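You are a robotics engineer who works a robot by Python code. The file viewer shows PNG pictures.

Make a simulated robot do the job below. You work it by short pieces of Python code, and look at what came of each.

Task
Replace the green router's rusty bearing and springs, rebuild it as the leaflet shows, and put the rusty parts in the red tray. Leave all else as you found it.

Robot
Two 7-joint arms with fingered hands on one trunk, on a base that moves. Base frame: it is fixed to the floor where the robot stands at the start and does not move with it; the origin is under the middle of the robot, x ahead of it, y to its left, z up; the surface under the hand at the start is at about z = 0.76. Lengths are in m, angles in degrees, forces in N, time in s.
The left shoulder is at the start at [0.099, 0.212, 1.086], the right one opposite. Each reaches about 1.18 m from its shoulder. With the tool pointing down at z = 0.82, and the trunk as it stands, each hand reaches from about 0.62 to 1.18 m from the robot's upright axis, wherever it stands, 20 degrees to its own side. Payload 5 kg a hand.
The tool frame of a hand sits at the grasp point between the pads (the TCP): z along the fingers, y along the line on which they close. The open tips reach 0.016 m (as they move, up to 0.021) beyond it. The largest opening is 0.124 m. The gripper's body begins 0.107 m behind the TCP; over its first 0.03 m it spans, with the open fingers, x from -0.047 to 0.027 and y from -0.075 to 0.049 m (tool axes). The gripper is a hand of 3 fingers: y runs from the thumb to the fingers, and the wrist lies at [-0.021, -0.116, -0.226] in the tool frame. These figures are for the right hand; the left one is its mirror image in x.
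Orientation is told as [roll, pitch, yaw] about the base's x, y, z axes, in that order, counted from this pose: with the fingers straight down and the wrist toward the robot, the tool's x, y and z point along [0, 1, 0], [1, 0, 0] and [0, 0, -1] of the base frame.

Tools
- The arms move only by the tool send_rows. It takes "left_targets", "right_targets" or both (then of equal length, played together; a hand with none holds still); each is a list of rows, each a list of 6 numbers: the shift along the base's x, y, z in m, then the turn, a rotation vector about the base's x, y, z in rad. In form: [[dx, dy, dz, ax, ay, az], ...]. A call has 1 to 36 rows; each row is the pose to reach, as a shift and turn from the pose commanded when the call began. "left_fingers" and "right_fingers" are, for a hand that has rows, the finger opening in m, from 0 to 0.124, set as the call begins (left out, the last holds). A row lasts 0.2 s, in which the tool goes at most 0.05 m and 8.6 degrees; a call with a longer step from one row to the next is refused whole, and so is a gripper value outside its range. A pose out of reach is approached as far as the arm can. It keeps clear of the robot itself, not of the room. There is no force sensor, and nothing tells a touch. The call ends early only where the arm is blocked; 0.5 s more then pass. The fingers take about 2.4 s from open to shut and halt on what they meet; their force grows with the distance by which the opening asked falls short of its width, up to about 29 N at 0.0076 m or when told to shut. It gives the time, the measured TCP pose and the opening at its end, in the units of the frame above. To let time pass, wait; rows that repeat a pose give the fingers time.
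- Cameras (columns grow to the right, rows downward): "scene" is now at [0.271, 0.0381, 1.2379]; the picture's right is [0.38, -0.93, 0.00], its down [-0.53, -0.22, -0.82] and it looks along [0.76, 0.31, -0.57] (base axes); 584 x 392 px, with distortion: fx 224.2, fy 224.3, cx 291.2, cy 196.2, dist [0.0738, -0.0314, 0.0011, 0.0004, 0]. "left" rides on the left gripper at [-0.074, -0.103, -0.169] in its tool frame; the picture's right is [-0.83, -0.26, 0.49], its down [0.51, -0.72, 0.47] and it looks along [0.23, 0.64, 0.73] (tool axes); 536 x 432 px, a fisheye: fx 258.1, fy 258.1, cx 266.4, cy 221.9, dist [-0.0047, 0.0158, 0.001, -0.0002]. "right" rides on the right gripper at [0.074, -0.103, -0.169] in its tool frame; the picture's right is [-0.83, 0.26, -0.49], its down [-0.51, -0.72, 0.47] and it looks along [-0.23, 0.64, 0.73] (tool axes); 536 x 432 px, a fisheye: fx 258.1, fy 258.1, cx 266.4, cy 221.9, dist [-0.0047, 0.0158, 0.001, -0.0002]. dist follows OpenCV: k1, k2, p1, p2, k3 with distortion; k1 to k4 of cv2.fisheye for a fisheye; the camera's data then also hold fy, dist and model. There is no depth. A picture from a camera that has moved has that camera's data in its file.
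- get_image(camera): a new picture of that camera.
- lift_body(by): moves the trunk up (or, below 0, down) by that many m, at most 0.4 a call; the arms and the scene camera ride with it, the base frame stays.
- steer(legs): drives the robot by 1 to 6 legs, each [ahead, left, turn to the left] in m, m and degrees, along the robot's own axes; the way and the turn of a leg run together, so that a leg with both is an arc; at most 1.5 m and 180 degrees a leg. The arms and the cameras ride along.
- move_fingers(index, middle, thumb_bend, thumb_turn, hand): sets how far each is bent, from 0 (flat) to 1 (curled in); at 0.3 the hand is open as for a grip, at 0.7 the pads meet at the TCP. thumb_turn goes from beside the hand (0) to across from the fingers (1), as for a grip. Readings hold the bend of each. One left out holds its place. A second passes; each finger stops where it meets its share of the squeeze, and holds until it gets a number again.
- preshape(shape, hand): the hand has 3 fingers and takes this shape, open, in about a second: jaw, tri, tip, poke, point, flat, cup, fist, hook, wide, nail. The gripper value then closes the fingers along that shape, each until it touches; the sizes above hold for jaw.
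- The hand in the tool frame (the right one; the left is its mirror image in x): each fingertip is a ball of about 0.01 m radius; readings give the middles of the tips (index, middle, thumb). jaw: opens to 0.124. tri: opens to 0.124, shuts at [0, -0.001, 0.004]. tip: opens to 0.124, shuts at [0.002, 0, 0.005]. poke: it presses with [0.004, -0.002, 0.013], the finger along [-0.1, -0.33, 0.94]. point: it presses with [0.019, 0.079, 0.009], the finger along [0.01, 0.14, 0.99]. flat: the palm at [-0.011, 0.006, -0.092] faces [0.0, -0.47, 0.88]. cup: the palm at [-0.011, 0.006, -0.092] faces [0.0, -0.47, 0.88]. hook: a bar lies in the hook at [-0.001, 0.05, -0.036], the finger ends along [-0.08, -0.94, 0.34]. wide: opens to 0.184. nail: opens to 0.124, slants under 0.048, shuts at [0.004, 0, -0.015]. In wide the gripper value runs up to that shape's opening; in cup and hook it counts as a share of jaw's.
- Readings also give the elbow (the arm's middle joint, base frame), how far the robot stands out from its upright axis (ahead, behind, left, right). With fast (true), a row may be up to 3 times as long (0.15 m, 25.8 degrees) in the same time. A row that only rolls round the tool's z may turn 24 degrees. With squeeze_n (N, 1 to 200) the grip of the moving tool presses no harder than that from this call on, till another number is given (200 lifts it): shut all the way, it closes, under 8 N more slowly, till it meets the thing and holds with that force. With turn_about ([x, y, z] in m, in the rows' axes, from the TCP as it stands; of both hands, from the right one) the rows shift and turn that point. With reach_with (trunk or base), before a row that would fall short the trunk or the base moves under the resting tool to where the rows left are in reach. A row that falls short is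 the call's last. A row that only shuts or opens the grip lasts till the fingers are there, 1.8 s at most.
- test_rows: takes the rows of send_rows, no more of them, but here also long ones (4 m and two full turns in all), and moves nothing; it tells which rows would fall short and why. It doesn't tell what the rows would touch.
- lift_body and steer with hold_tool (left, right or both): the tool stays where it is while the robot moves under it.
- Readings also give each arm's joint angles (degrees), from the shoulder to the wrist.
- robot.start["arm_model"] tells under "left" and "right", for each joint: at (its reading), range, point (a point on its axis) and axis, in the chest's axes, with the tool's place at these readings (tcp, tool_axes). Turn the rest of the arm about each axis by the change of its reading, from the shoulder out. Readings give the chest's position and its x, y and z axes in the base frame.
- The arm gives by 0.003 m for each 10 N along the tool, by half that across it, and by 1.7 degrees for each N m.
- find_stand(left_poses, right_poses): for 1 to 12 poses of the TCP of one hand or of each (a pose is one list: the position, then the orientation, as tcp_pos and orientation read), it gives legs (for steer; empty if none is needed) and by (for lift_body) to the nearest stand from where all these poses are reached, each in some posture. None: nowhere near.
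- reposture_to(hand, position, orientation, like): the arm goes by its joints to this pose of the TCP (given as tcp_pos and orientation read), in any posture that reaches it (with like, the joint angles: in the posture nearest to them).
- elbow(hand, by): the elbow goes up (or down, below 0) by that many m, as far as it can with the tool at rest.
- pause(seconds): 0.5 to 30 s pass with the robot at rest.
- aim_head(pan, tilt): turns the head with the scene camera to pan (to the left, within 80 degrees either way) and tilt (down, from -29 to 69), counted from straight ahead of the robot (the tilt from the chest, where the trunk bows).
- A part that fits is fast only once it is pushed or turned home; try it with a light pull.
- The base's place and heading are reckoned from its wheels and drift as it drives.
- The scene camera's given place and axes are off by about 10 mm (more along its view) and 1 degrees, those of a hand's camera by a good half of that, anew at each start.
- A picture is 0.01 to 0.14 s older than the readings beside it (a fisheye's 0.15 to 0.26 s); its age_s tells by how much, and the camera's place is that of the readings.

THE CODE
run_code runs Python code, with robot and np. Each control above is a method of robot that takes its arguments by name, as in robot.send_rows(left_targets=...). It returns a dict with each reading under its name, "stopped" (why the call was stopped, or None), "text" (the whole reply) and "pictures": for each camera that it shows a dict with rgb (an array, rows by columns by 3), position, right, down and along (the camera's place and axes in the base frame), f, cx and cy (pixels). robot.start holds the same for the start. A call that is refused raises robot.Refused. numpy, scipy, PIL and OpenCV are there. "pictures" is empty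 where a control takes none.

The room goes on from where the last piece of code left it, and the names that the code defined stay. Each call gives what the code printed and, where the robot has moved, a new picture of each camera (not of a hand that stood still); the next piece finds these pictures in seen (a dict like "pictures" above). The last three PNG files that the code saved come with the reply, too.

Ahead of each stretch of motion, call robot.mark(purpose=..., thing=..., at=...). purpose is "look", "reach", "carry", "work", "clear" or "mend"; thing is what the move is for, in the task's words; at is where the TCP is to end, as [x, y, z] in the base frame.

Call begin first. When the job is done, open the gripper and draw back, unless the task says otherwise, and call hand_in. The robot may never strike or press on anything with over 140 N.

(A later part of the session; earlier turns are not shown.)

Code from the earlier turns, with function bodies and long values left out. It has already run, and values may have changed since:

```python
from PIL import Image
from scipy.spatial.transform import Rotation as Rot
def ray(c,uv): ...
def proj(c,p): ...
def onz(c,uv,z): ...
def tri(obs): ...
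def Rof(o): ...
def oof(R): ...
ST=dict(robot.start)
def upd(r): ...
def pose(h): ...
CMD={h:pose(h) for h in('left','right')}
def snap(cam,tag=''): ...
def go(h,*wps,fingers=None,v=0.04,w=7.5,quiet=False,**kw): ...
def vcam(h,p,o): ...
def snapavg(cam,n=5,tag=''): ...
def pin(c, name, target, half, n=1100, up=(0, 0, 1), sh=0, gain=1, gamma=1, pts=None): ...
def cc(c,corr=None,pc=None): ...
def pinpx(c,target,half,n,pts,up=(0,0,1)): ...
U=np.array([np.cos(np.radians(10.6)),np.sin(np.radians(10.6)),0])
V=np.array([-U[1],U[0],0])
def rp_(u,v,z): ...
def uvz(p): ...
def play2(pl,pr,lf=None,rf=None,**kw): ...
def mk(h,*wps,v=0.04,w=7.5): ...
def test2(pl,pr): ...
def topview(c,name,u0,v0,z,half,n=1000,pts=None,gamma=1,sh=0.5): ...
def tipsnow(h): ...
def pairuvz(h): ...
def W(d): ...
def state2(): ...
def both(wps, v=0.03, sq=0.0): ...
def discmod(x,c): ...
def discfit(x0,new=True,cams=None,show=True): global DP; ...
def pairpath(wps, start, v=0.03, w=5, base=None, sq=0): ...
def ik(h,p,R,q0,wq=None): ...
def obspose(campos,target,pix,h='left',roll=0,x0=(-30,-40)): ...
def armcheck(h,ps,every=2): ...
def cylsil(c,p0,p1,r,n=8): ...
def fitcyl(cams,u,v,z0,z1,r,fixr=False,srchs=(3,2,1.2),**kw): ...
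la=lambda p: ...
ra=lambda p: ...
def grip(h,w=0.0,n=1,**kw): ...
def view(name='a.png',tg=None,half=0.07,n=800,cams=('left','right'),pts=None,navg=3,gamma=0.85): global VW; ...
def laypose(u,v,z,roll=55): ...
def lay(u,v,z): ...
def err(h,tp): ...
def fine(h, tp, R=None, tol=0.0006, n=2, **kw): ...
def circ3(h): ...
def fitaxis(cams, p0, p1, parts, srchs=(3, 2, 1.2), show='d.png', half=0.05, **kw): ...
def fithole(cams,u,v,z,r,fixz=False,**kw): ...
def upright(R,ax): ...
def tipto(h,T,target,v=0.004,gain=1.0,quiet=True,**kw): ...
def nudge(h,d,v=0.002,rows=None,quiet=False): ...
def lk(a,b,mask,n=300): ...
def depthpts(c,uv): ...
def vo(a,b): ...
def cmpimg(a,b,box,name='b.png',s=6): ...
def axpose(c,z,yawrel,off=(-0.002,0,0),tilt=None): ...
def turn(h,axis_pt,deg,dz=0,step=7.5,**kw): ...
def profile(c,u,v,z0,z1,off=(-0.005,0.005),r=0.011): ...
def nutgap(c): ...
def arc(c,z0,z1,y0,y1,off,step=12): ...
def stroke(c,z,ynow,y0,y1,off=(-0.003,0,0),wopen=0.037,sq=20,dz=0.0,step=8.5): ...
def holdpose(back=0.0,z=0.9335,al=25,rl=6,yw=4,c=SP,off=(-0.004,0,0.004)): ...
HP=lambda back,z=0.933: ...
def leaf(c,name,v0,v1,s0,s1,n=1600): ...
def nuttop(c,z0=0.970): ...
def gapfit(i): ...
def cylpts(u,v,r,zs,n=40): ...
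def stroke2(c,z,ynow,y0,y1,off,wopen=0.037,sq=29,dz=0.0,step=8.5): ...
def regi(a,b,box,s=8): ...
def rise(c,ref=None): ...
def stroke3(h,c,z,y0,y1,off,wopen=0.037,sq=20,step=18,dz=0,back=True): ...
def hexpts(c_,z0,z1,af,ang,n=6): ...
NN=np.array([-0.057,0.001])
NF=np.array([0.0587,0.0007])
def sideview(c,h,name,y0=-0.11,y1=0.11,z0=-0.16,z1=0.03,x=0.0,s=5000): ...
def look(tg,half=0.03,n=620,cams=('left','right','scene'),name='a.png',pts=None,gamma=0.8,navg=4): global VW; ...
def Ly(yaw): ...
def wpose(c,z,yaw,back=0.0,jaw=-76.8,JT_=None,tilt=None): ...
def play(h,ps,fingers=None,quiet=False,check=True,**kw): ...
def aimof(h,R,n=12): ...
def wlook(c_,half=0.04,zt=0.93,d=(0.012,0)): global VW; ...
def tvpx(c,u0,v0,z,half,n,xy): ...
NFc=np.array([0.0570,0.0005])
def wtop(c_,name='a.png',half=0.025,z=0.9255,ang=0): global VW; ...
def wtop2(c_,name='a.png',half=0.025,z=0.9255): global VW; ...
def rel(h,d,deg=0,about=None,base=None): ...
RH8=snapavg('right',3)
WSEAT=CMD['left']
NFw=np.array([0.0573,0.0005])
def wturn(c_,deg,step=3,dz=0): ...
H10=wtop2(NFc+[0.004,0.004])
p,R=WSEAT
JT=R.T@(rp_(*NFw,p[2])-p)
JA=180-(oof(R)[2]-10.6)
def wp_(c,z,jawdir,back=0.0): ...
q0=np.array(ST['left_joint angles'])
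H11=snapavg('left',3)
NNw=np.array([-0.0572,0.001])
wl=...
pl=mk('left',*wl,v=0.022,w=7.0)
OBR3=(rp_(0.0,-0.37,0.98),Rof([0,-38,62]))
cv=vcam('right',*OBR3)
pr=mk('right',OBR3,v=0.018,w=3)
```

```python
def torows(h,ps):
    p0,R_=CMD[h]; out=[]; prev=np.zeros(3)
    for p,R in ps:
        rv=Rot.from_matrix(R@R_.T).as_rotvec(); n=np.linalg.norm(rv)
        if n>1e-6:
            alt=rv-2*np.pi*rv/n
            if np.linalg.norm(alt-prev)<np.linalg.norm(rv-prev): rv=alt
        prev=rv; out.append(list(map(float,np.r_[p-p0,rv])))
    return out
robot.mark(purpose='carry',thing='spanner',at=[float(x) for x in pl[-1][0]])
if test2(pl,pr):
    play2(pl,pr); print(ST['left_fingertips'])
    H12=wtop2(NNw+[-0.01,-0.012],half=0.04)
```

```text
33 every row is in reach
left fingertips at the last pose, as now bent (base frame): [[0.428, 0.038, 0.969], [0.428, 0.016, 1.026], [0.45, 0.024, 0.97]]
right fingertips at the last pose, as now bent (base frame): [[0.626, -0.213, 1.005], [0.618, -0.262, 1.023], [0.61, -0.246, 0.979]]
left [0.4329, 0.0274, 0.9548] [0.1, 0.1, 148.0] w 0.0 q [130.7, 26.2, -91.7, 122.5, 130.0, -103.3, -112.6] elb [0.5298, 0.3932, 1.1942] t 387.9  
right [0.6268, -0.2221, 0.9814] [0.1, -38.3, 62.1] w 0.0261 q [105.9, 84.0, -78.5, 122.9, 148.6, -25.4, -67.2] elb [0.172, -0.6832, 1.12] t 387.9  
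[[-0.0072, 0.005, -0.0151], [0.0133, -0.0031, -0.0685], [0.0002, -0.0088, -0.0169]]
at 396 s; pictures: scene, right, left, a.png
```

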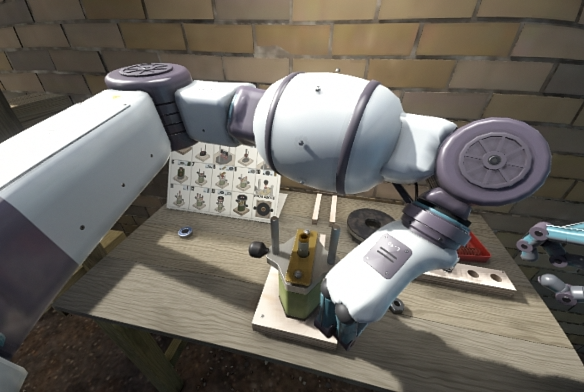

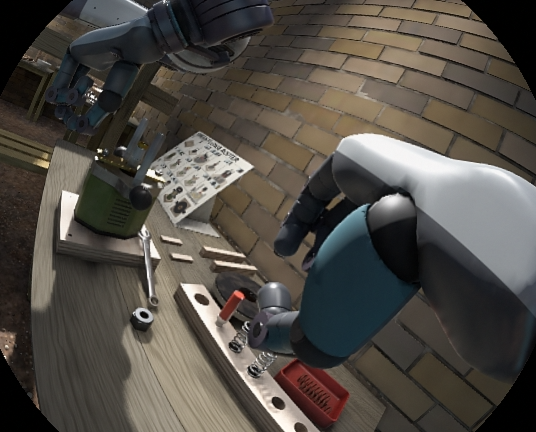

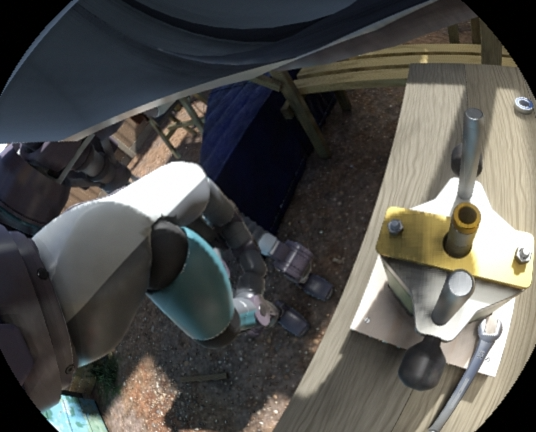

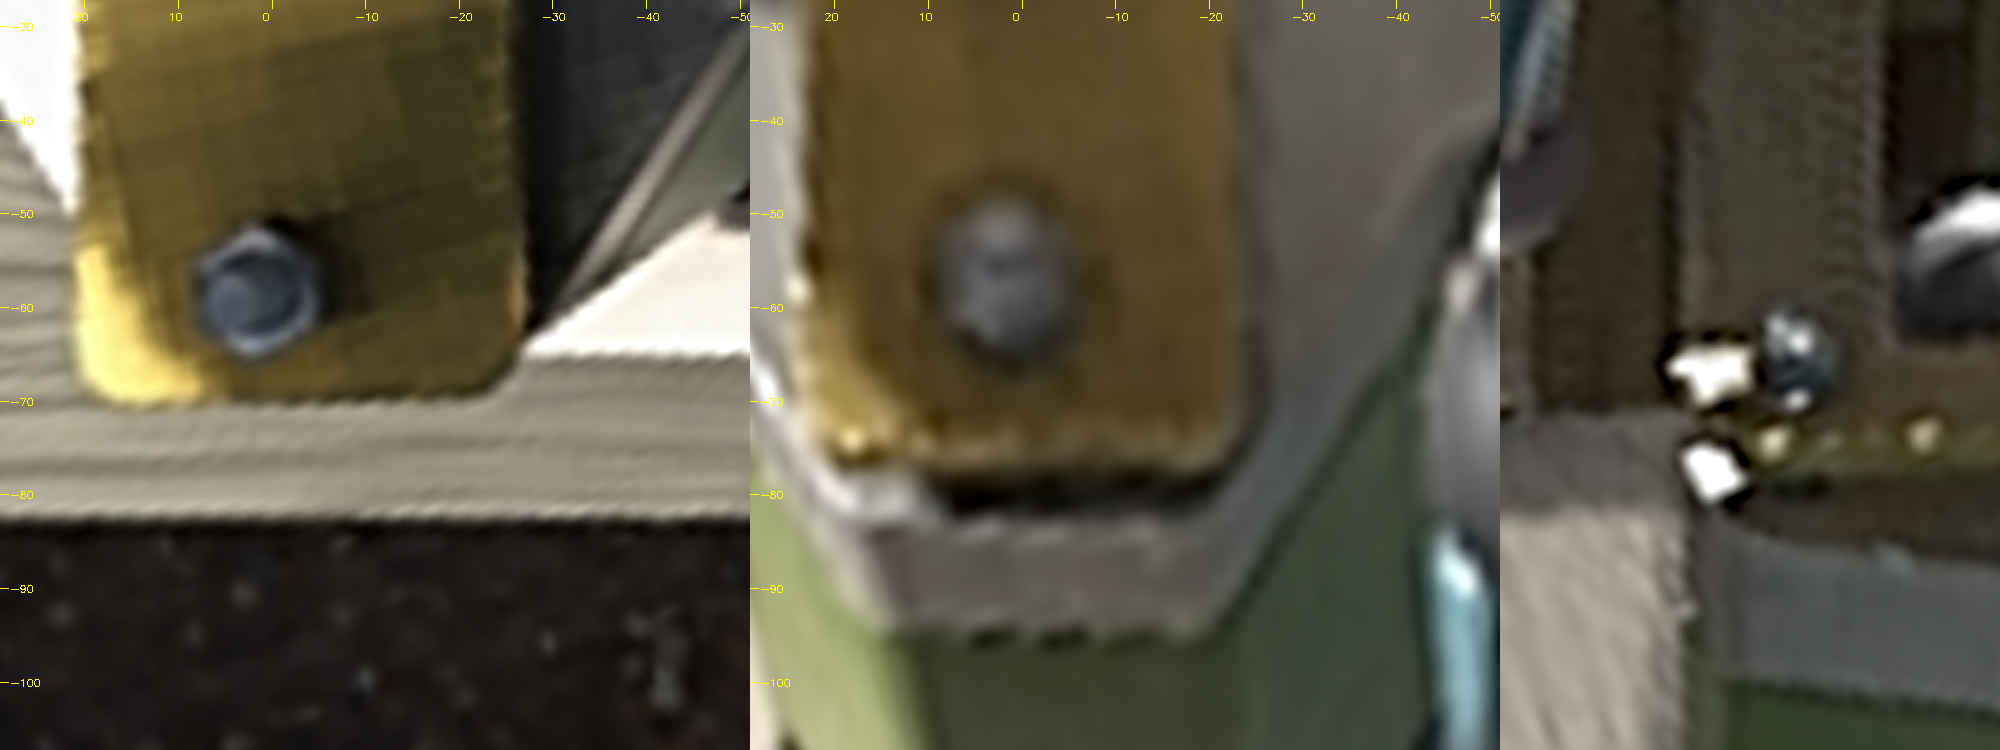

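```python
D0={k:snapavg(k,4) for k in ('left','right','scene')}; print(ST['clock'])
Image.fromarray(np.hstack([topview(cc(D0['left']),None,0.06,-0.13,0.775,0.11,950,gamma=0.8,sh=0.8),pin(cc(D0['right']),None,rp_(0.06,-0.14,0.775),0.1,950,sh=0.8,gamma=0.75)])).save('a.png')
print(uvz(onz(cc(D0['right']),np.array([142,317.]),0.783)))
```

```text
387.9
[ 0.0142 -0.2321  0.783 ]
at 402 s; pictures: a.png
```

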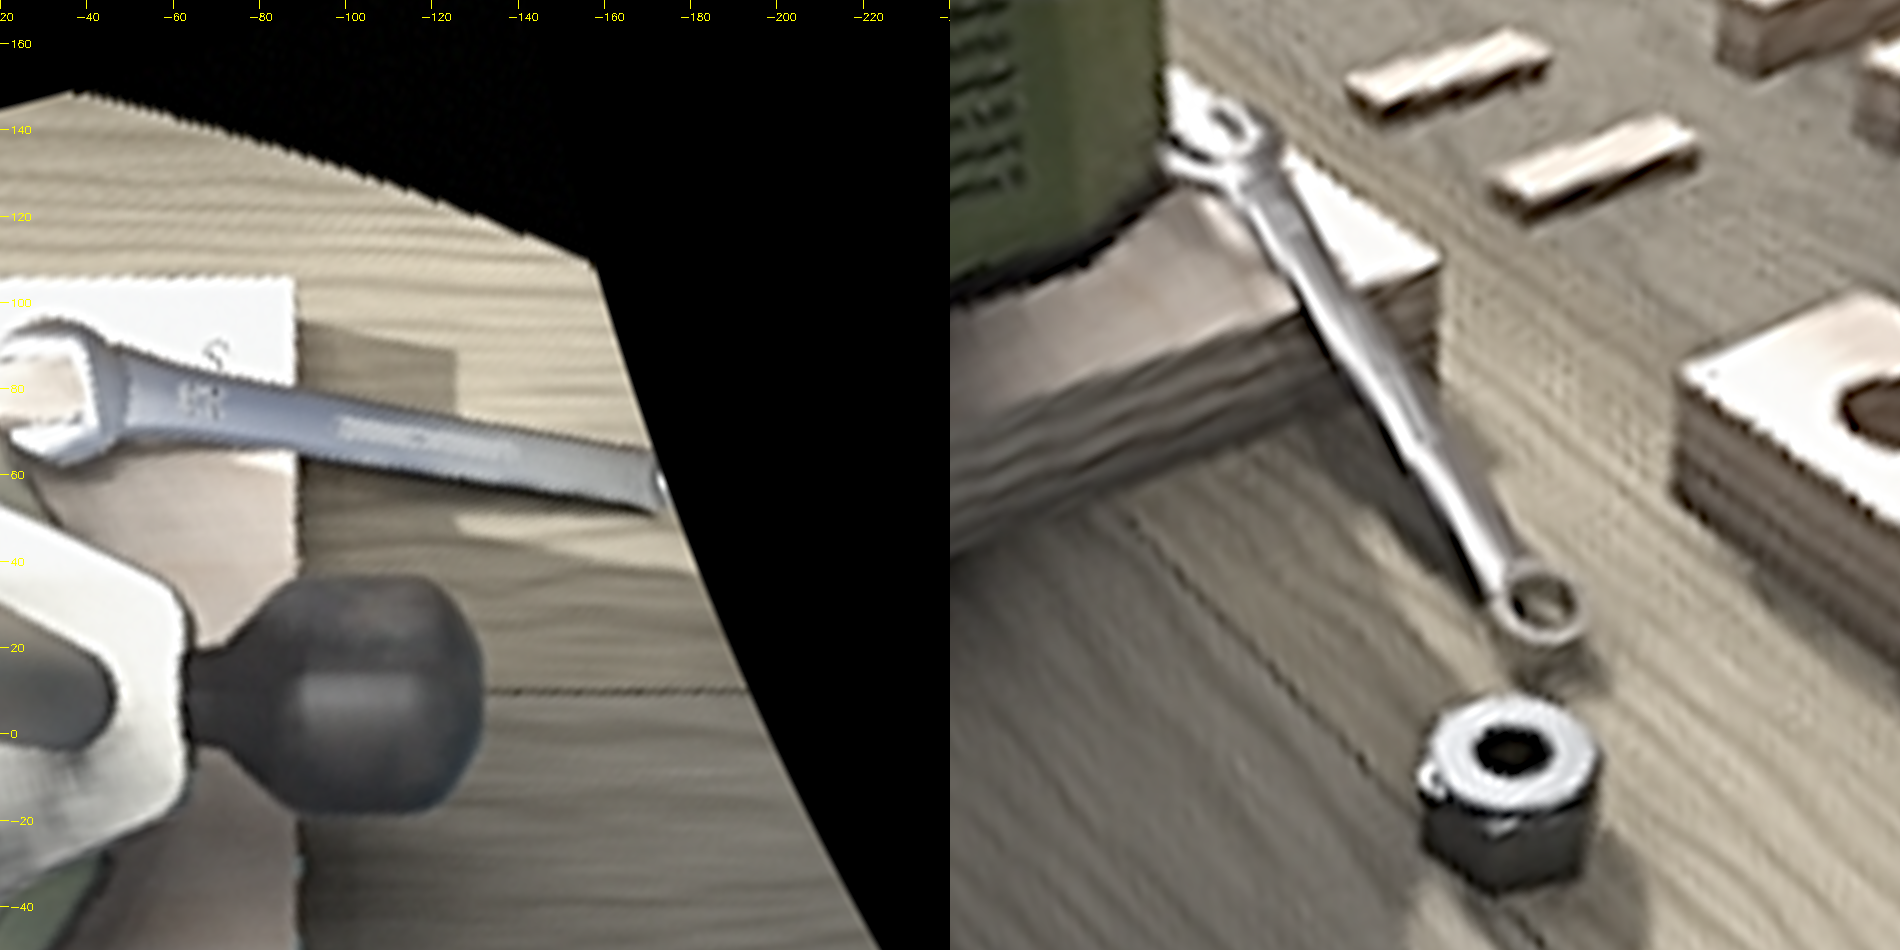

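```python
cL,cR=cc(D0['left']),cc(D0['right'])
st=tri([(cL,tvpx(cL,0.06,-0.13,0.775,0.11,950,[(200,400)])[0]),(cR,pinpx(cR,rp_(0.06,-0.14,0.775),0.1,950,[(340,230)])[0])]); print(uvz(st[0])*1000,st[1])
bc=tri([(cL,tvpx(cL,0.06,-0.13,0.775,0.11,950,[(294,278)])[0]),(cR,pinpx(cR,rp_(0.06,-0.14,0.775),0.1,950,[(490,260)])[0])]); print('board corner',uvz(bc[0])*1000,bc[1])
rg=pinpx(cR,rp_(0.06,-0.14,0.775),0.1,950,[(593,600)])[0]
for z in (0.768,0.772,0.776): q=onz(cR,rg,z); print(z,(uvz(q)*1000).round(1),np.linalg.norm(q-st[0]).round(4))
def lean(yaw,a): return Ly(yaw)@Rot.from_euler('y',a,degrees=True).as_matrix()
for a in (0,8,16,-8):
    R=lean(-190,a); print(a,'z axis',(np.array([U,V,[0,0,1]])@R[:,2]).round(2),ik('left',rp_(0.06,-0.12,0.783),R,ST['left_joint angles']))
```

```text
[ 71.6433 -68.4019 797.444 ] [[-0.0, 0.0], [0.0, 0.0]]
board corner [100.1691 -88.4081 789.9767] [[-0.3, -0.2], [0.2, 0.1]]
0.768 [  60.5 -181.4  768. ] 0.1173
0.772 [  57.3 -185.4  772. ] 0.1206
0.776 [  54.2 -189.4  776. ] 0.1241
0 z axis [ 0.  0. -1.] (array([ 119.1883,   25.6111,  -99.8005,   89.2826,  119.3537,  -95.0148, -117.0195]), np.float64(0.0007716747955844593))
8 z axis [-0.02 -0.14 -0.99] (array([ 117.4232,   29.1241,  -97.1763,   90.9511,  120.4168,  -91.8176, -122.1137]), np.float64(0.0007304680940050023))
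16 z axis [-0.05 -0.27 -0.96] (array([ 115.271 ,   32.4   ,  -94.5552,   92.1759,  121.9325,  -88.883 , -127.6745]), np.float64(0.0007636756684357732))
-8 z axis [ 0.02  0.14 -0.99] (array([ 120.5551,   21.9309, -102.4376,   87.1957,  118.6849,  -98.4255, -112.3726]), np.float64(0.0008761031162606064))
at 402 s; pictures: none, as the robot has not moved
```

```python
RW=lean(-187,-17); GW=rp_(0.0658,-0.116,0.7816)
def gw(back,dv=0): return GW-RW@np.array([0,0,0.003+back])+dv*V,RW
robot.mark(purpose='mend',thing='spanner',at=[float(x) for x in gw(0)[0]])
upd(robot.preshape(shape='jaw',hand='left'))
wl=[(rp_(-0.09,-0.17,0.965),lean(-212,-3)),(rp_(0.02,-0.19,0.94),lean(-195,-10)),gw(0.09,-0.025),gw(0.04,-0.012)]
pl=mk('left',*wl,v=0.025); pr=mk('right',(rp_(-0.01,-0.42,0.96),Rof([0,-38,62])),v=0.015)
armcheck('left',pl,4)
if test2(pl,pr):
    play2(pl,pr,lf=0.034); print(ST['left_fingertips'])
    D1={k:snapavg(k,4) for k in ('left','right','scene')}
    ln=np.array([GW+RW@[t,0,-0.0022] for t in np.arange(-0.07,0.07,0.005)])
    Image.fromarray(np.hstack([pin(cc(D1[k]),None,GW+[0,0,0.01],0.075,660,sh=0.8,gamma=0.75,pts=ln) for k in D1])).save('a.png')
```

```text
[ 131.   25.  -92.  121.  130. -103. -112.] 0.0 elb [0.02 0.24 1.2 ] wr [-0.06 -0.19  1.18] tcp [-0.14 -0.1   0.96]
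[ 132.   18.  -93.  106.  131. -104. -108.] 0.0 elb [0.03 0.18 1.2 ] wr [ 0.   -0.26  1.19] tcp [-0.08 -0.17  0.96]
[ 131.   15.  -97.   90.  129. -106. -105.] 0.0 elb [0.03 0.16 1.2 ] wr [ 0.1  -0.28  1.16] tcp [ 0.01 -0.19  0.94]
[ 127.   14. -103.   81.  126. -106. -103.] 0.0 elb [0.03 0.15 1.16] wr [ 0.17 -0.27  1.08] tcp [ 0.06 -0.17  0.87]
[ 125.   16. -105.   83.  123. -103. -105.] 0.0 elb [0.03 0.17 1.14] wr [ 0.17 -0.24  1.03] tcp [ 0.06 -0.14  0.82]
16 every row is in reach
left fingertips at the last pose, as now bent (base frame): [[0.574, 0.019, 0.821], [0.575, -0.004, 0.813], [0.717, 0.019, 0.821]]
right fingertips at the last pose, as now bent (base frame): [[0.626, -0.264, 0.985], [0.618, -0.313, 1.003], [0.609, -0.297, 0.959]]
left [0.6477, 0.0153, 0.8225] [-16.9, 0.2, -176.5] w 0.0329 q [124.4, 16.3, -104.2, 82.5, 122.2, -103.7, -105.1] elb [0.5594, 0.3124, 1.1341] t 408.7  
right [0.6257, -0.2728, 0.962] [0.0, -38.2, 62.2] w 0.0261 q [101.2, 87.4, -76.2, 119.2, 157.7, -30.6, -78.6] elb [0.1465, -0.6889, 1.1223] t 408.7  
[[-0.0076, 0.0263, 0.0048], [0.017, 0.0261, 0.0047], [0.0005, -0.0283, 0.0039]]
at 409 s; pictures: scene, right, left, a.png
```

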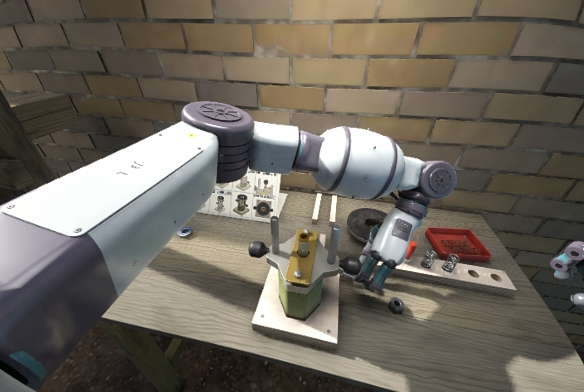

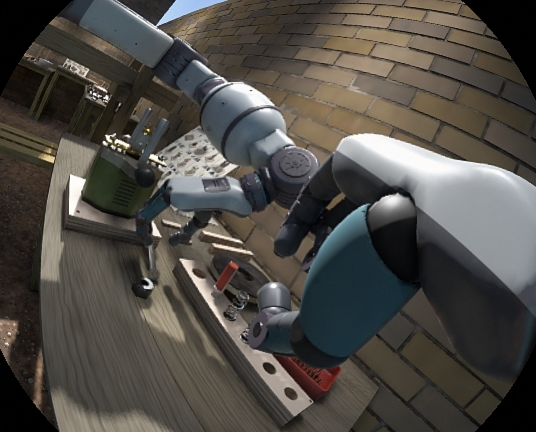

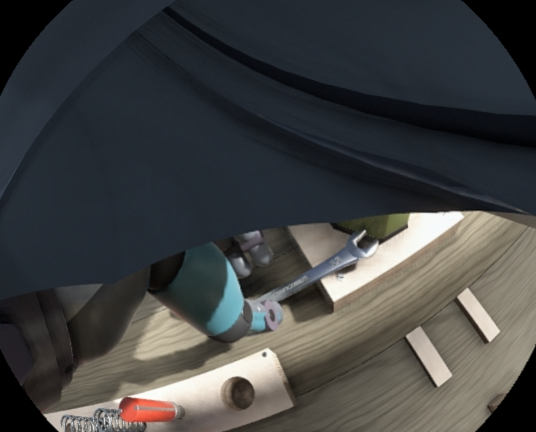

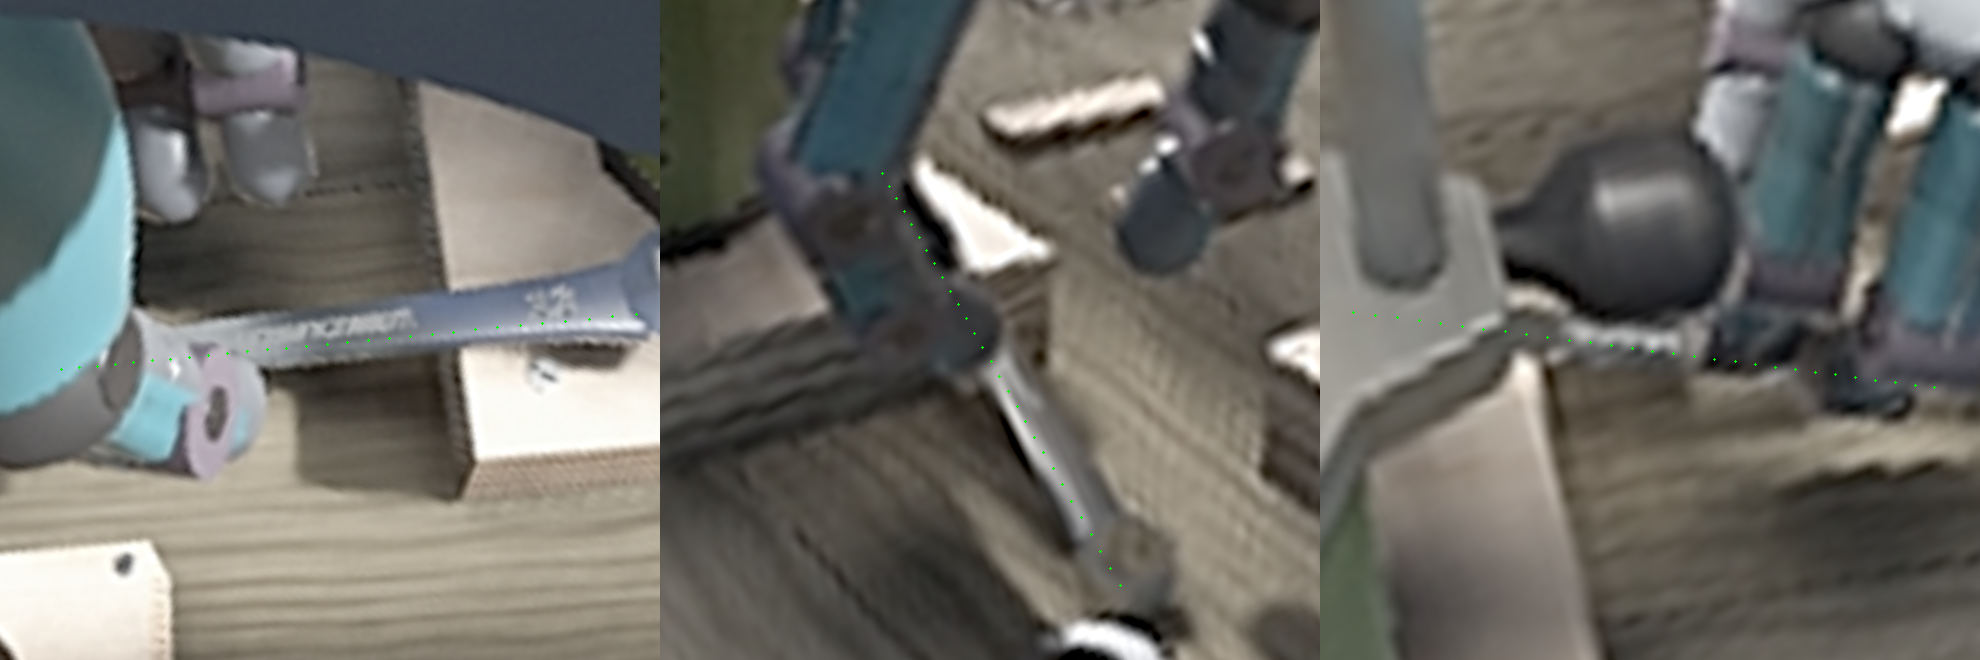

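```python
c1=cc(D1['left']); c0=cc(D0['left']); tg=GW+[0,0,0.01]
for a,b in (((200,400),(551,301)),((340,428),(414,317)),((294,278),(476,458)),((215,355),(543,376))):
    r=tri([(c0,tvpx(c0,0.06,-0.13,0.775,0.11,950,[a])[0]),(c1,pinpx(c1,tg,0.075,660,[b])[0])]); print((uvz(r[0])*1000).round(1),r[1])
p,R=pose('left'); print(uvz(p),uvz(CMD['left'][0]))
Image.fromarray(np.hstack([topview(c,None,0.068,-0.10,0.79,0.06,800,gamma=0.8,sh=0.8) for c in (c0,c1)])).save('a.png')
```

```text
[ 69.7 -68.7 805.5] [[0.2, -0.3], [-0.4, 0.2]]
[ 66.1 -97.9 795.6] [[0.4, -0.7], [-0.9, 0.3]]
[ 99.6 -88.1 793.4] [[0.2, -0.4], [-0.6, 0.2]]
[ 82.4 -70.8 794.3] [[0.3, -0.4], [-0.6, 0.2]]
[ 0.0661 -0.1397  0.8225] [ 0.0643 -0.1405  0.8227]
at 409 s; pictures: a.png
```

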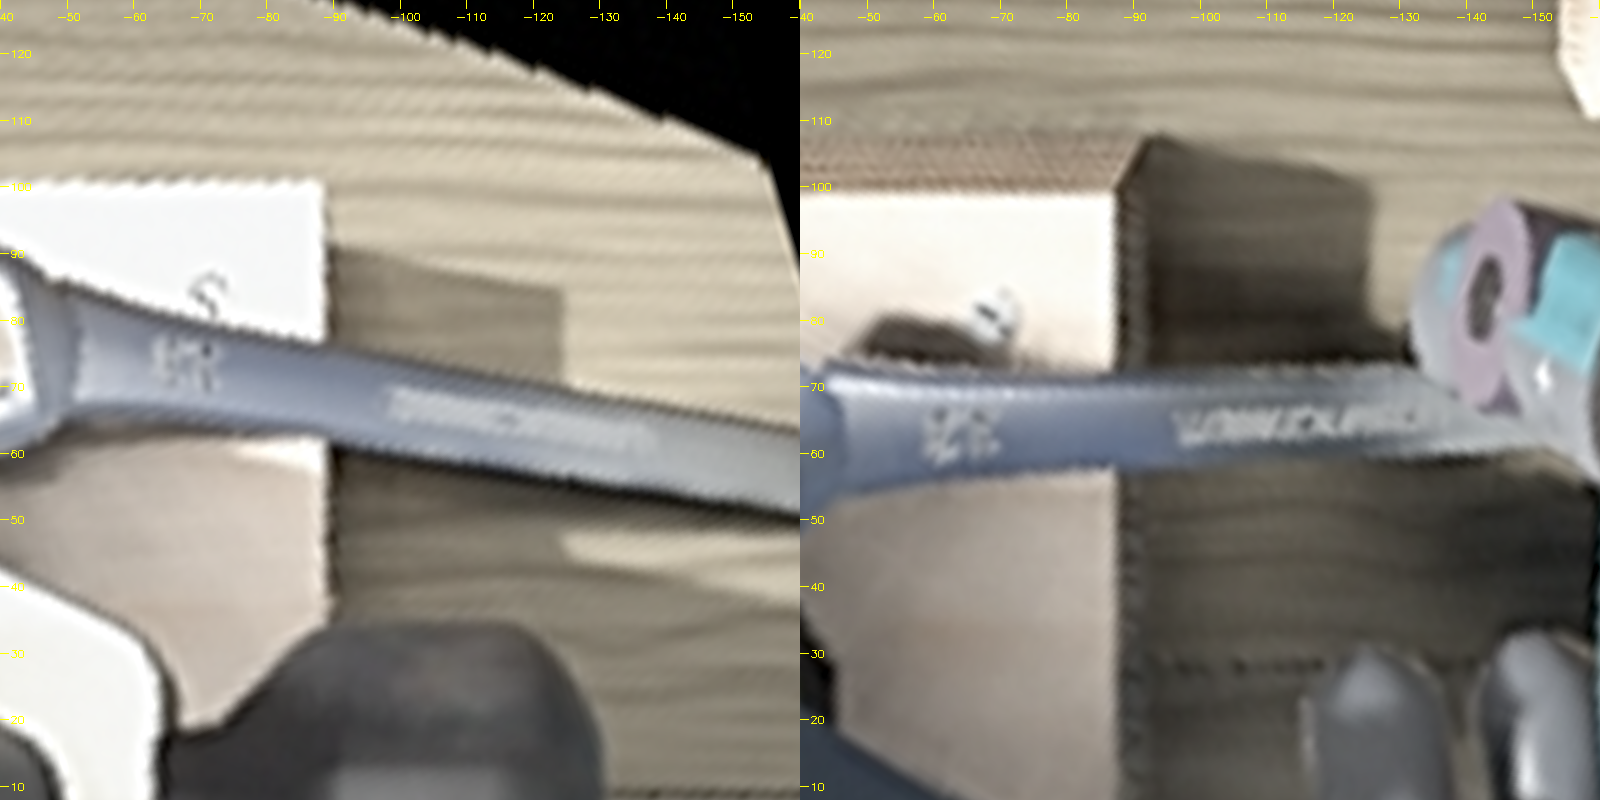

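```python
RW=lean(-187,-18); GW=rp_(0.0642,-0.1165,0.7858)
go('left',gw(0.015,-0.004),gw(0),v=0.009)
D2=snapavg('left',3)
play('left',[CMD['left']]*4,fingers=0.0,squeeze_n=14); print(ST['left_fingertips'])
D3={k:snapavg(k,4) for k in ('left','right','scene')}
Image.fromarray(np.hstack([pin(cc(c),None,GW+[0,0.015,0.005],0.055,660,sh=0.8,gamma=0.75) for c in (D2,D3['left'],D3['right'])])).save('a.png')
```

```text
left [0.641, 0.0371, 0.7886] [-18.0, 0.2, -176.7] w 0.0329 q [122.8, 17.7, -106.6, 83.5, 120.1, -101.8, -106.0] elb [0.5567, 0.3247, 1.1242] t 410.2  
left [0.6411, 0.0371, 0.7887] [-18.0, 0.3, -176.7] w 0.0029 q [122.8, 17.7, -106.6, 83.6, 120.0, -101.9, -106.0] elb [0.5567, 0.3247, 1.1242] t 412.3  
[[-0.0084, 0.0055, 0.0027], [0.0149, 0.0075, 0.0038], [-0.0002, -0.0075, 0.0022]]
at 412 s; pictures: scene, left, a.png
```

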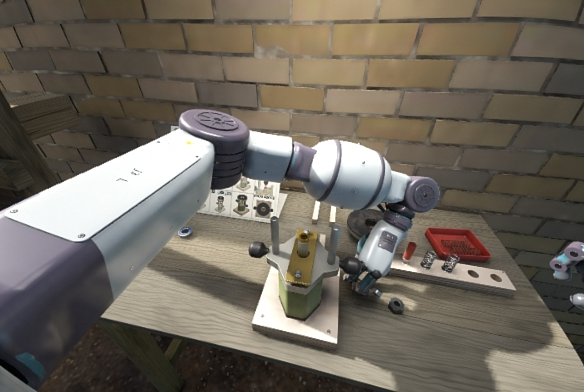

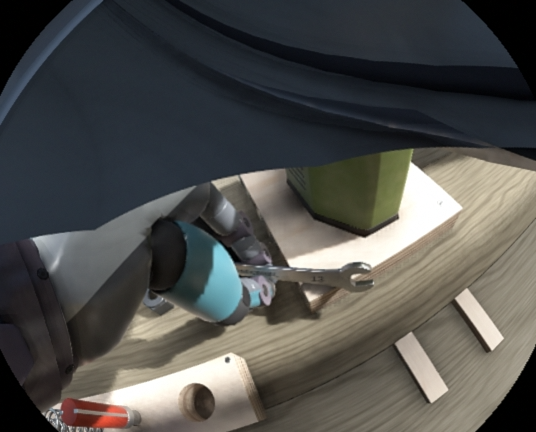

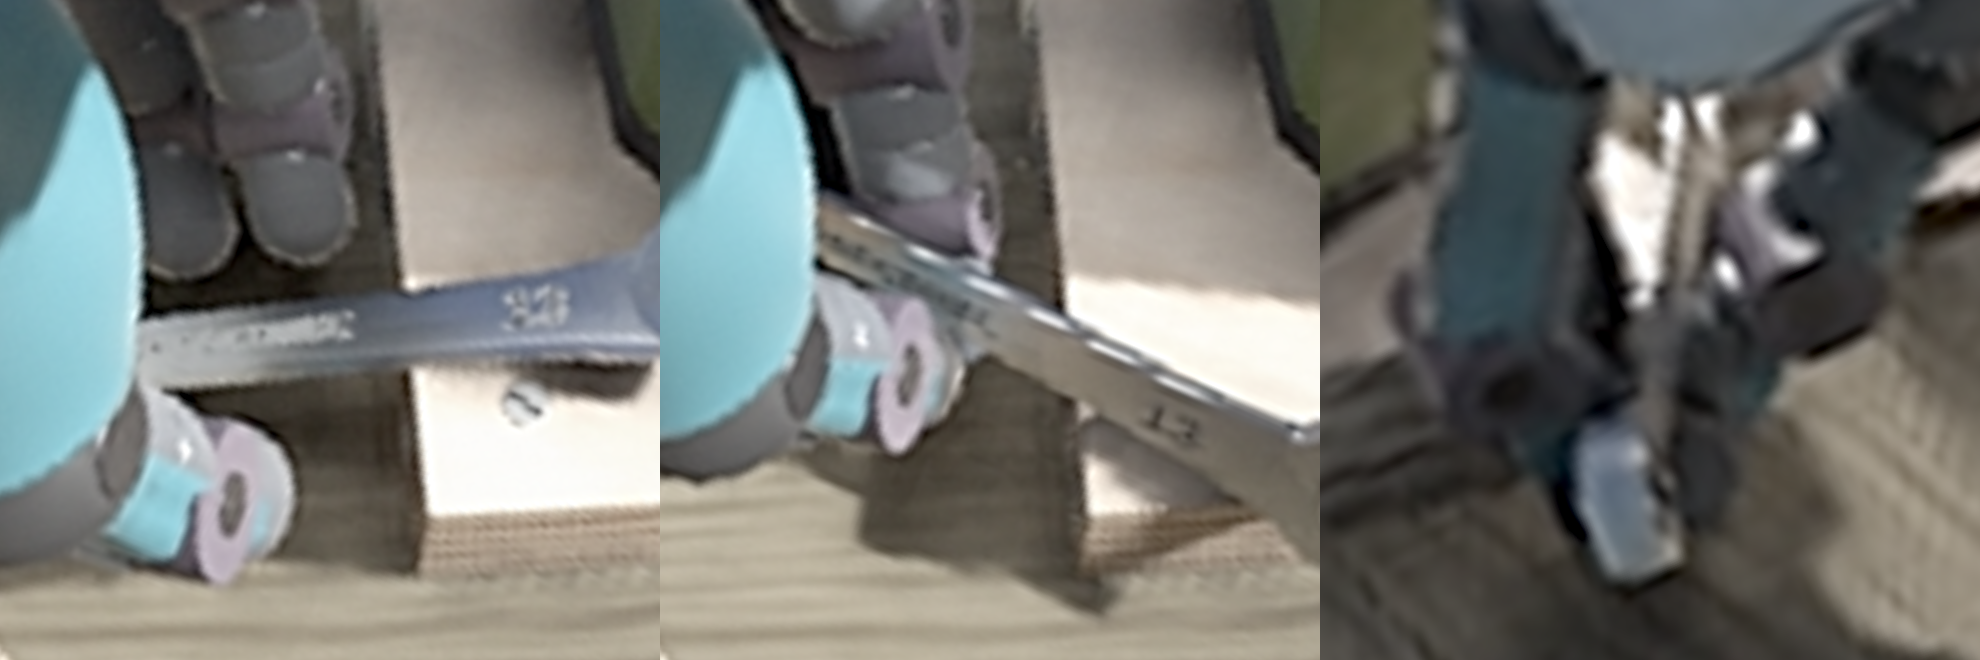

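```python
D3={k:snapavg(k,6) for k in ('left','right','scene')}; print(ST['clock'],ST['left_fingertips'])
tg=GW+[0,0,0.01]
Image.fromarray(np.hstack([pin(cc(D3[k]),None,tg,0.11,1000,sh=0.8,gamma=0.7) for k in ('left','scene')])).save('a.png')
pin(cc(D3['right']),'b.png',tg,0.06,900,sh=0.8,gamma=0.6)
print([(uvz(t)*1000).round(1) for t in tipsnow('left')])
```

```text
412.3 [[-0.0084, 0.0055, 0.0027], [0.0149, 0.0075, 0.0038], [-0.0002, -0.0075, 0.0022]]
[array([  59.3, -107.7,  788.7]), array([  54.6, -129. ,  780.4]), array([  71.2, -117.2,  786.7])]
at 412 s; pictures: a.png, b.png
```

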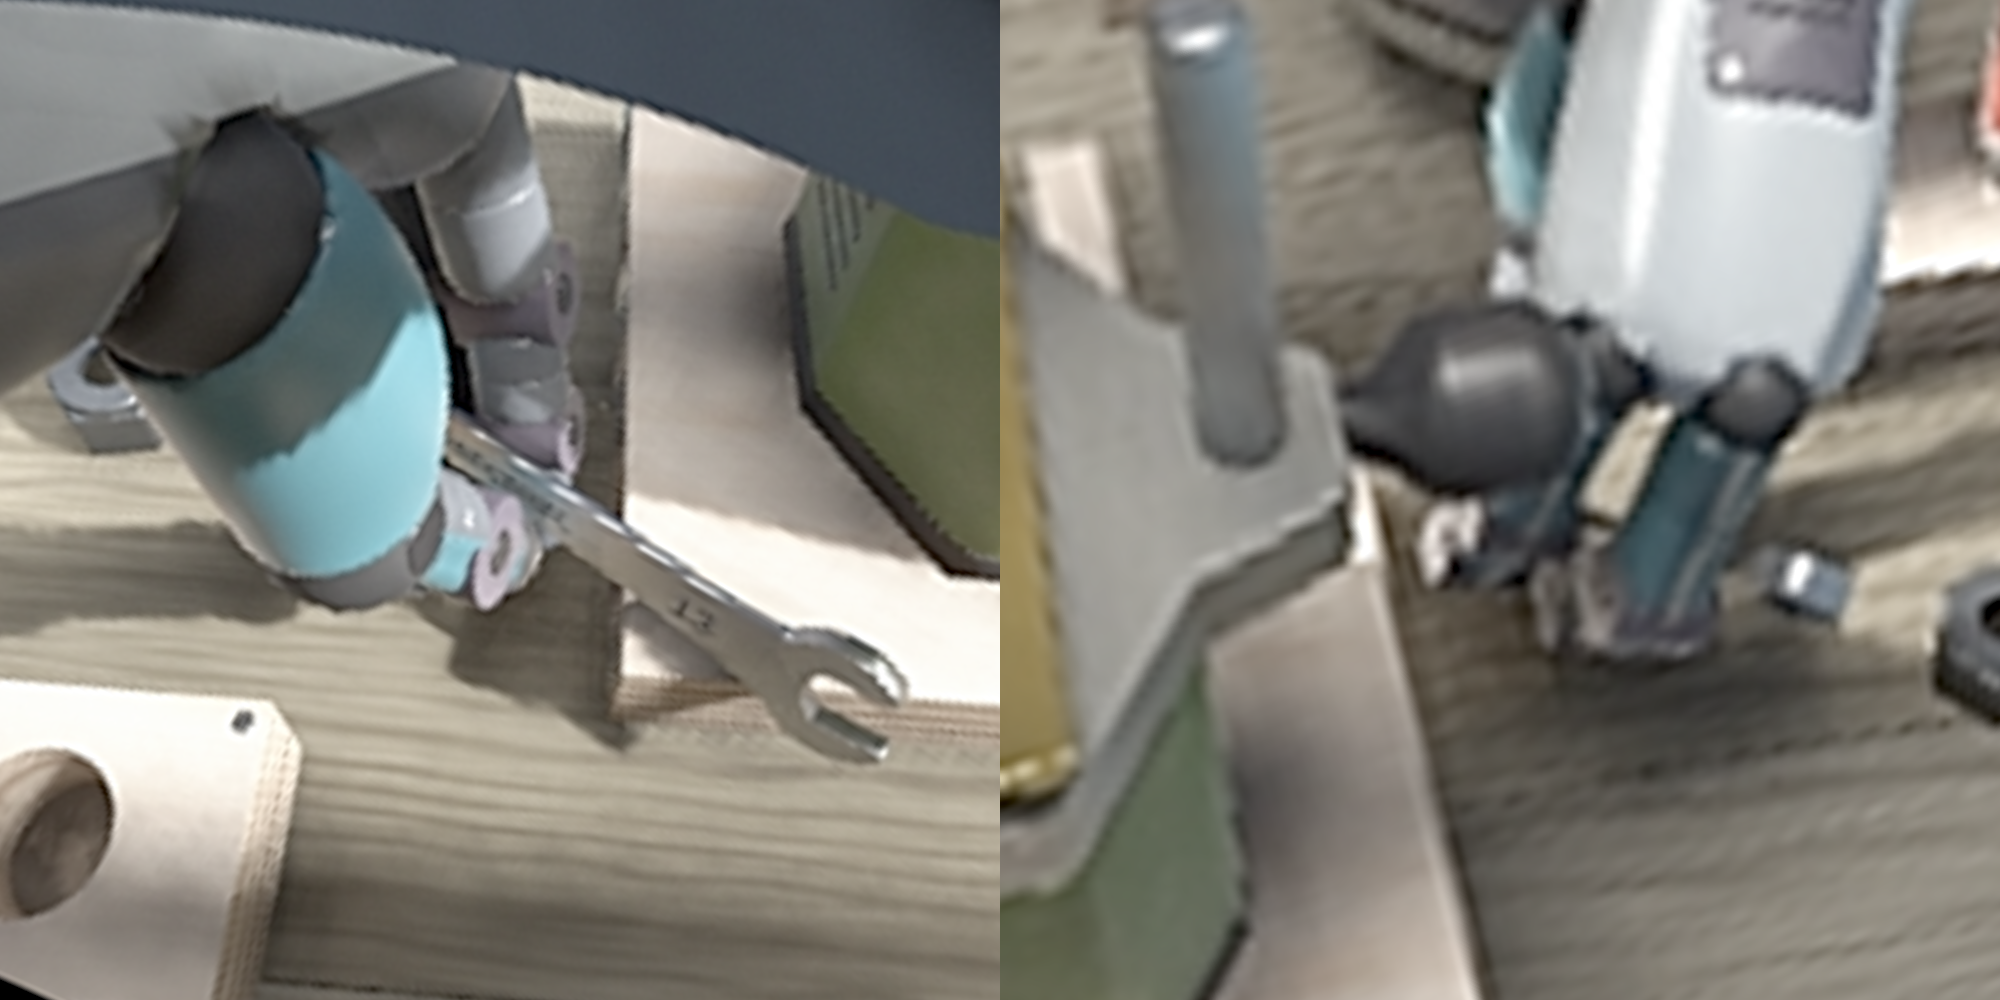

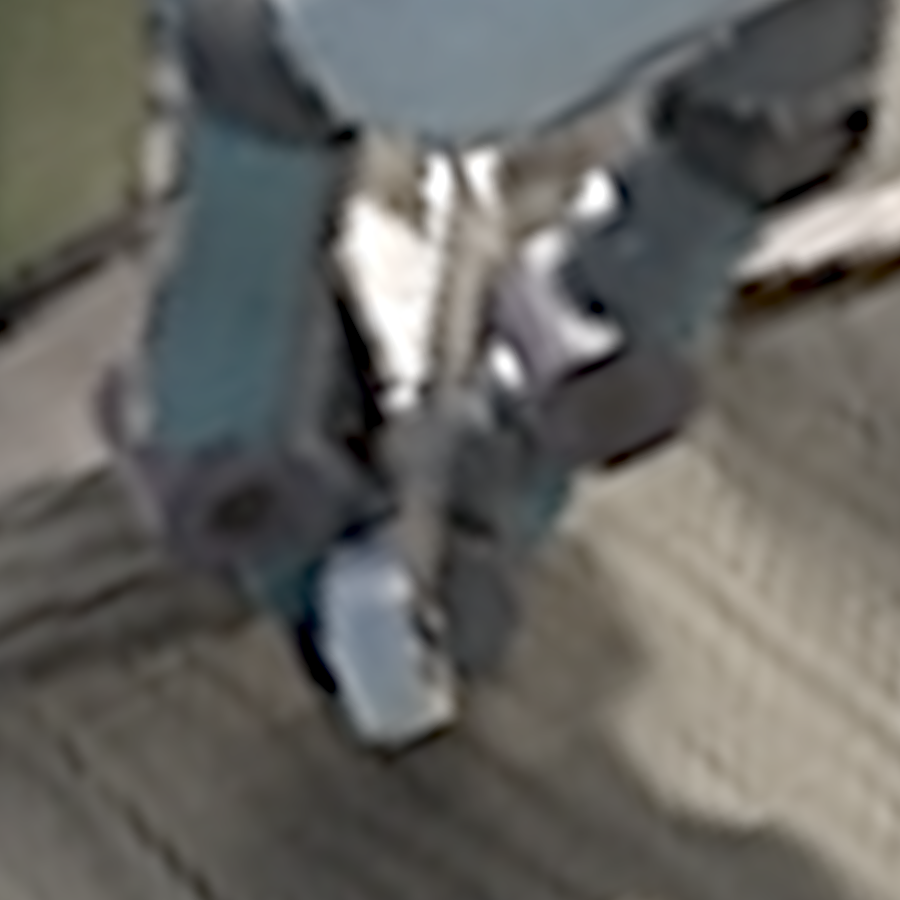

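```python
cL,cR,cS=[cc(D3[k]) for k in ('left','right','scene')]
ring=tri([(cR,pinpx(cR,tg,0.06,900,[(385,640)])[0]),(cS,pinpx(cS,tg,0.11,1000,[(808,580)])[0])]); print('ring',(uvz(ring[0])*1000).round(1),ring[1])
s13=pinpx(cL,tg,0.11,1000,[(693,617)])[0]; jaw=pinpx(cL,tg,0.11,1000,[(848,708)])[0]
for L_,px in ((0.1205,s13),(0.153,jaw)):
    d=ray(cL,px).ravel(); o=cL['position']-ring[0]; b=o@d; disc=b*b-(o@o-L_**2)
    for sg in (-1,1):
        q=cL['position']+d*(-b+sg*np.sqrt(max(disc,0))); print(L_,(uvz(q)*1000).round(1),'right px',((proj(cR,q)-proj(cR,tg))).round(1))
pts=np.array([cL['position']+ray(cL,s13).ravel()*t for t in np.arange(0.14,0.215,0.01)]); print(uvz(pts[0]),uvz(pts[-1]))
pin(cR,'b.png',tg,0.06,900,sh=0.8,gamma=0.6,pts=pts)
```

```text
ring [  21.3 -174.1  807.3] [[-0.0, -0.0], [-0.0, 0.0]]
0.1205 [ 88.8 -74.5 796. ] right px [ 4.5 -9.6]
0.1205 [ 88.8 -74.5 796. ] right px [ 4.5 -9.6]
0.153 [113.  -52.  817.7] right px [ 15.  -21.1]
0.153 [113.  -52.  817.7] right px [ 15.  -21.1]
[ 0.1139 -0.085   0.8539] [ 0.0864 -0.0735  0.7905]
at 412 s; pictures: b.png
```

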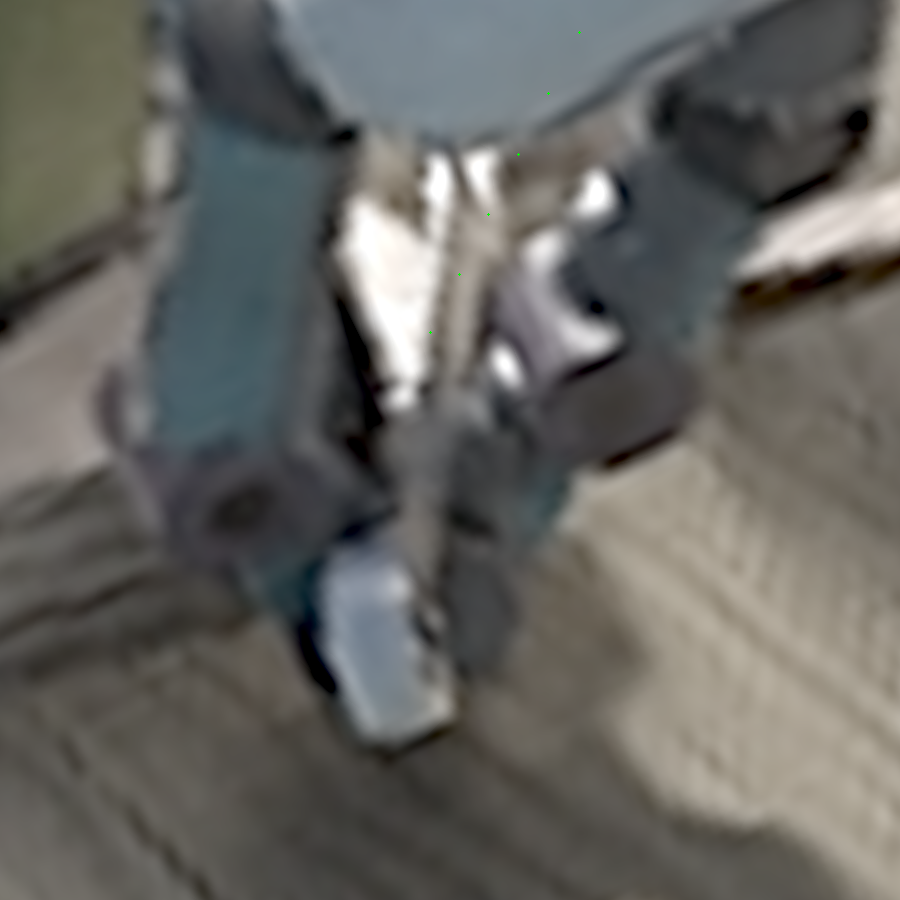

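```python
play('left',[rel('left',(0,0,1.5)),rel('left',(0,0,3)),rel('left',(0,0,3)),rel('left',(0,0,3))],fingers=0.008); print(ST['left_fingertips'])
D4={k:snapavg(k,4) for k in ('left','right','scene')}
Image.fromarray(np.hstack([pin(cc(D4[k]),None,tg,h_,660,sh=0.8,gamma=0.7) for k,h_ in (('left',0.09),('right',0.06),('scene',0.09))])).save('a.png')
```

```text
left [0.6402, 0.0371, 0.7919] [-18.0, 0.3, -176.7] w 0.0072 q [123.0, 17.9, -106.4, 83.8, 120.1, -102.0, -105.9] elb [0.555, 0.3257, 1.1225] t 413.3  
[[-0.0078, 0.014, 0.0052], [0.0155, 0.0131, 0.0051], [0.0003, -0.0149, 0.0035]]
at 413 s; pictures: scene, left, a.png
```

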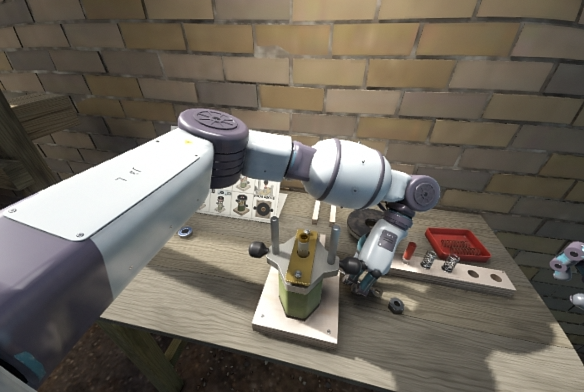

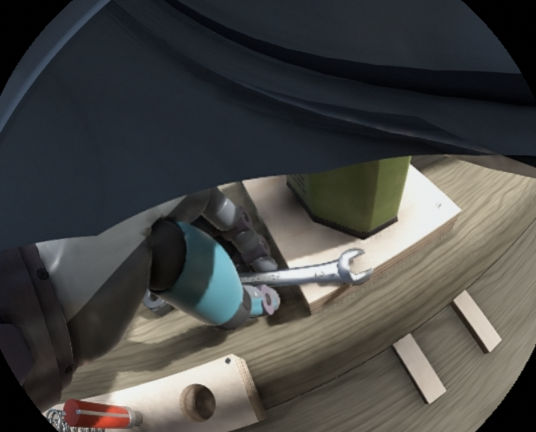

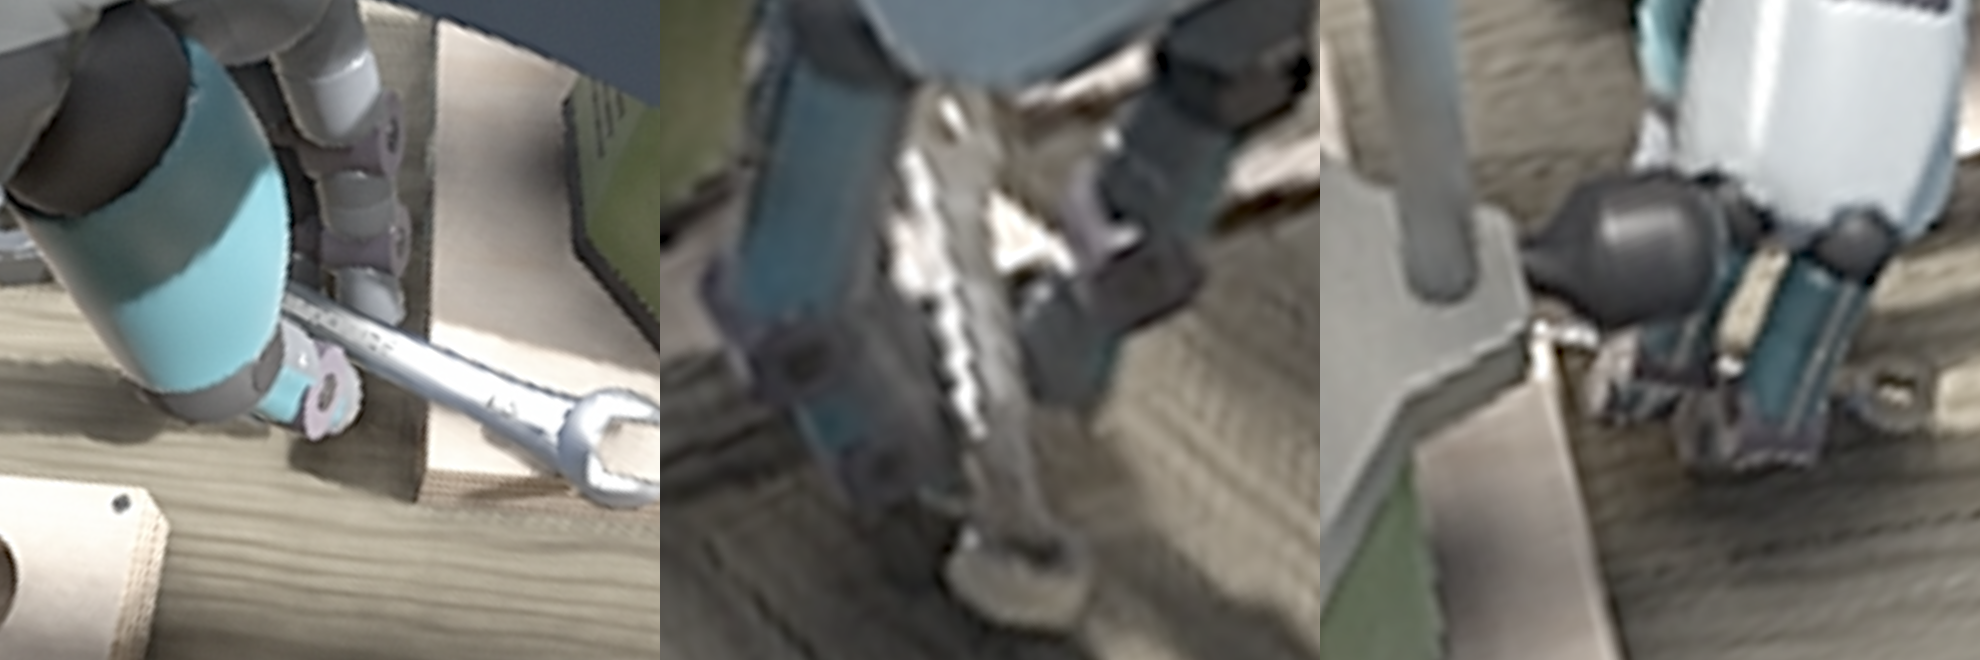

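```python
import time
E0=look(rp_(0.065,-0.12,0.785),half=0.11,n=700,name='a.png')
from PIL import Image
for k in ['scene','left','right']:
    c=snap(k)
    Image.fromarray(c['rgb']).resize((c['rgb'].shape[1]*2,c['rgb'].shape[0]*2),Image.LANCZOS).save(k+'_raw.png') if k!='right' else None
print(CMD)
```

```text
{'left': (array([0.6416, 0.0369, 0.7917]), array([[ 0.0597, -0.998 , -0.0194],
       [-0.9492, -0.0628,  0.3084],
       [-0.309 ,  0.    , -0.9511]])), 'right': (array([ 0.6244, -0.2742,  0.96  ]), array([[-0.8829,  0.3699,  0.289 ],
       [ 0.4695,  0.6958,  0.5436],
       [ 0.    ,  0.6157, -0.788 ]]))}
at 413 s; pictures: scene_raw.png, left_raw.png
```

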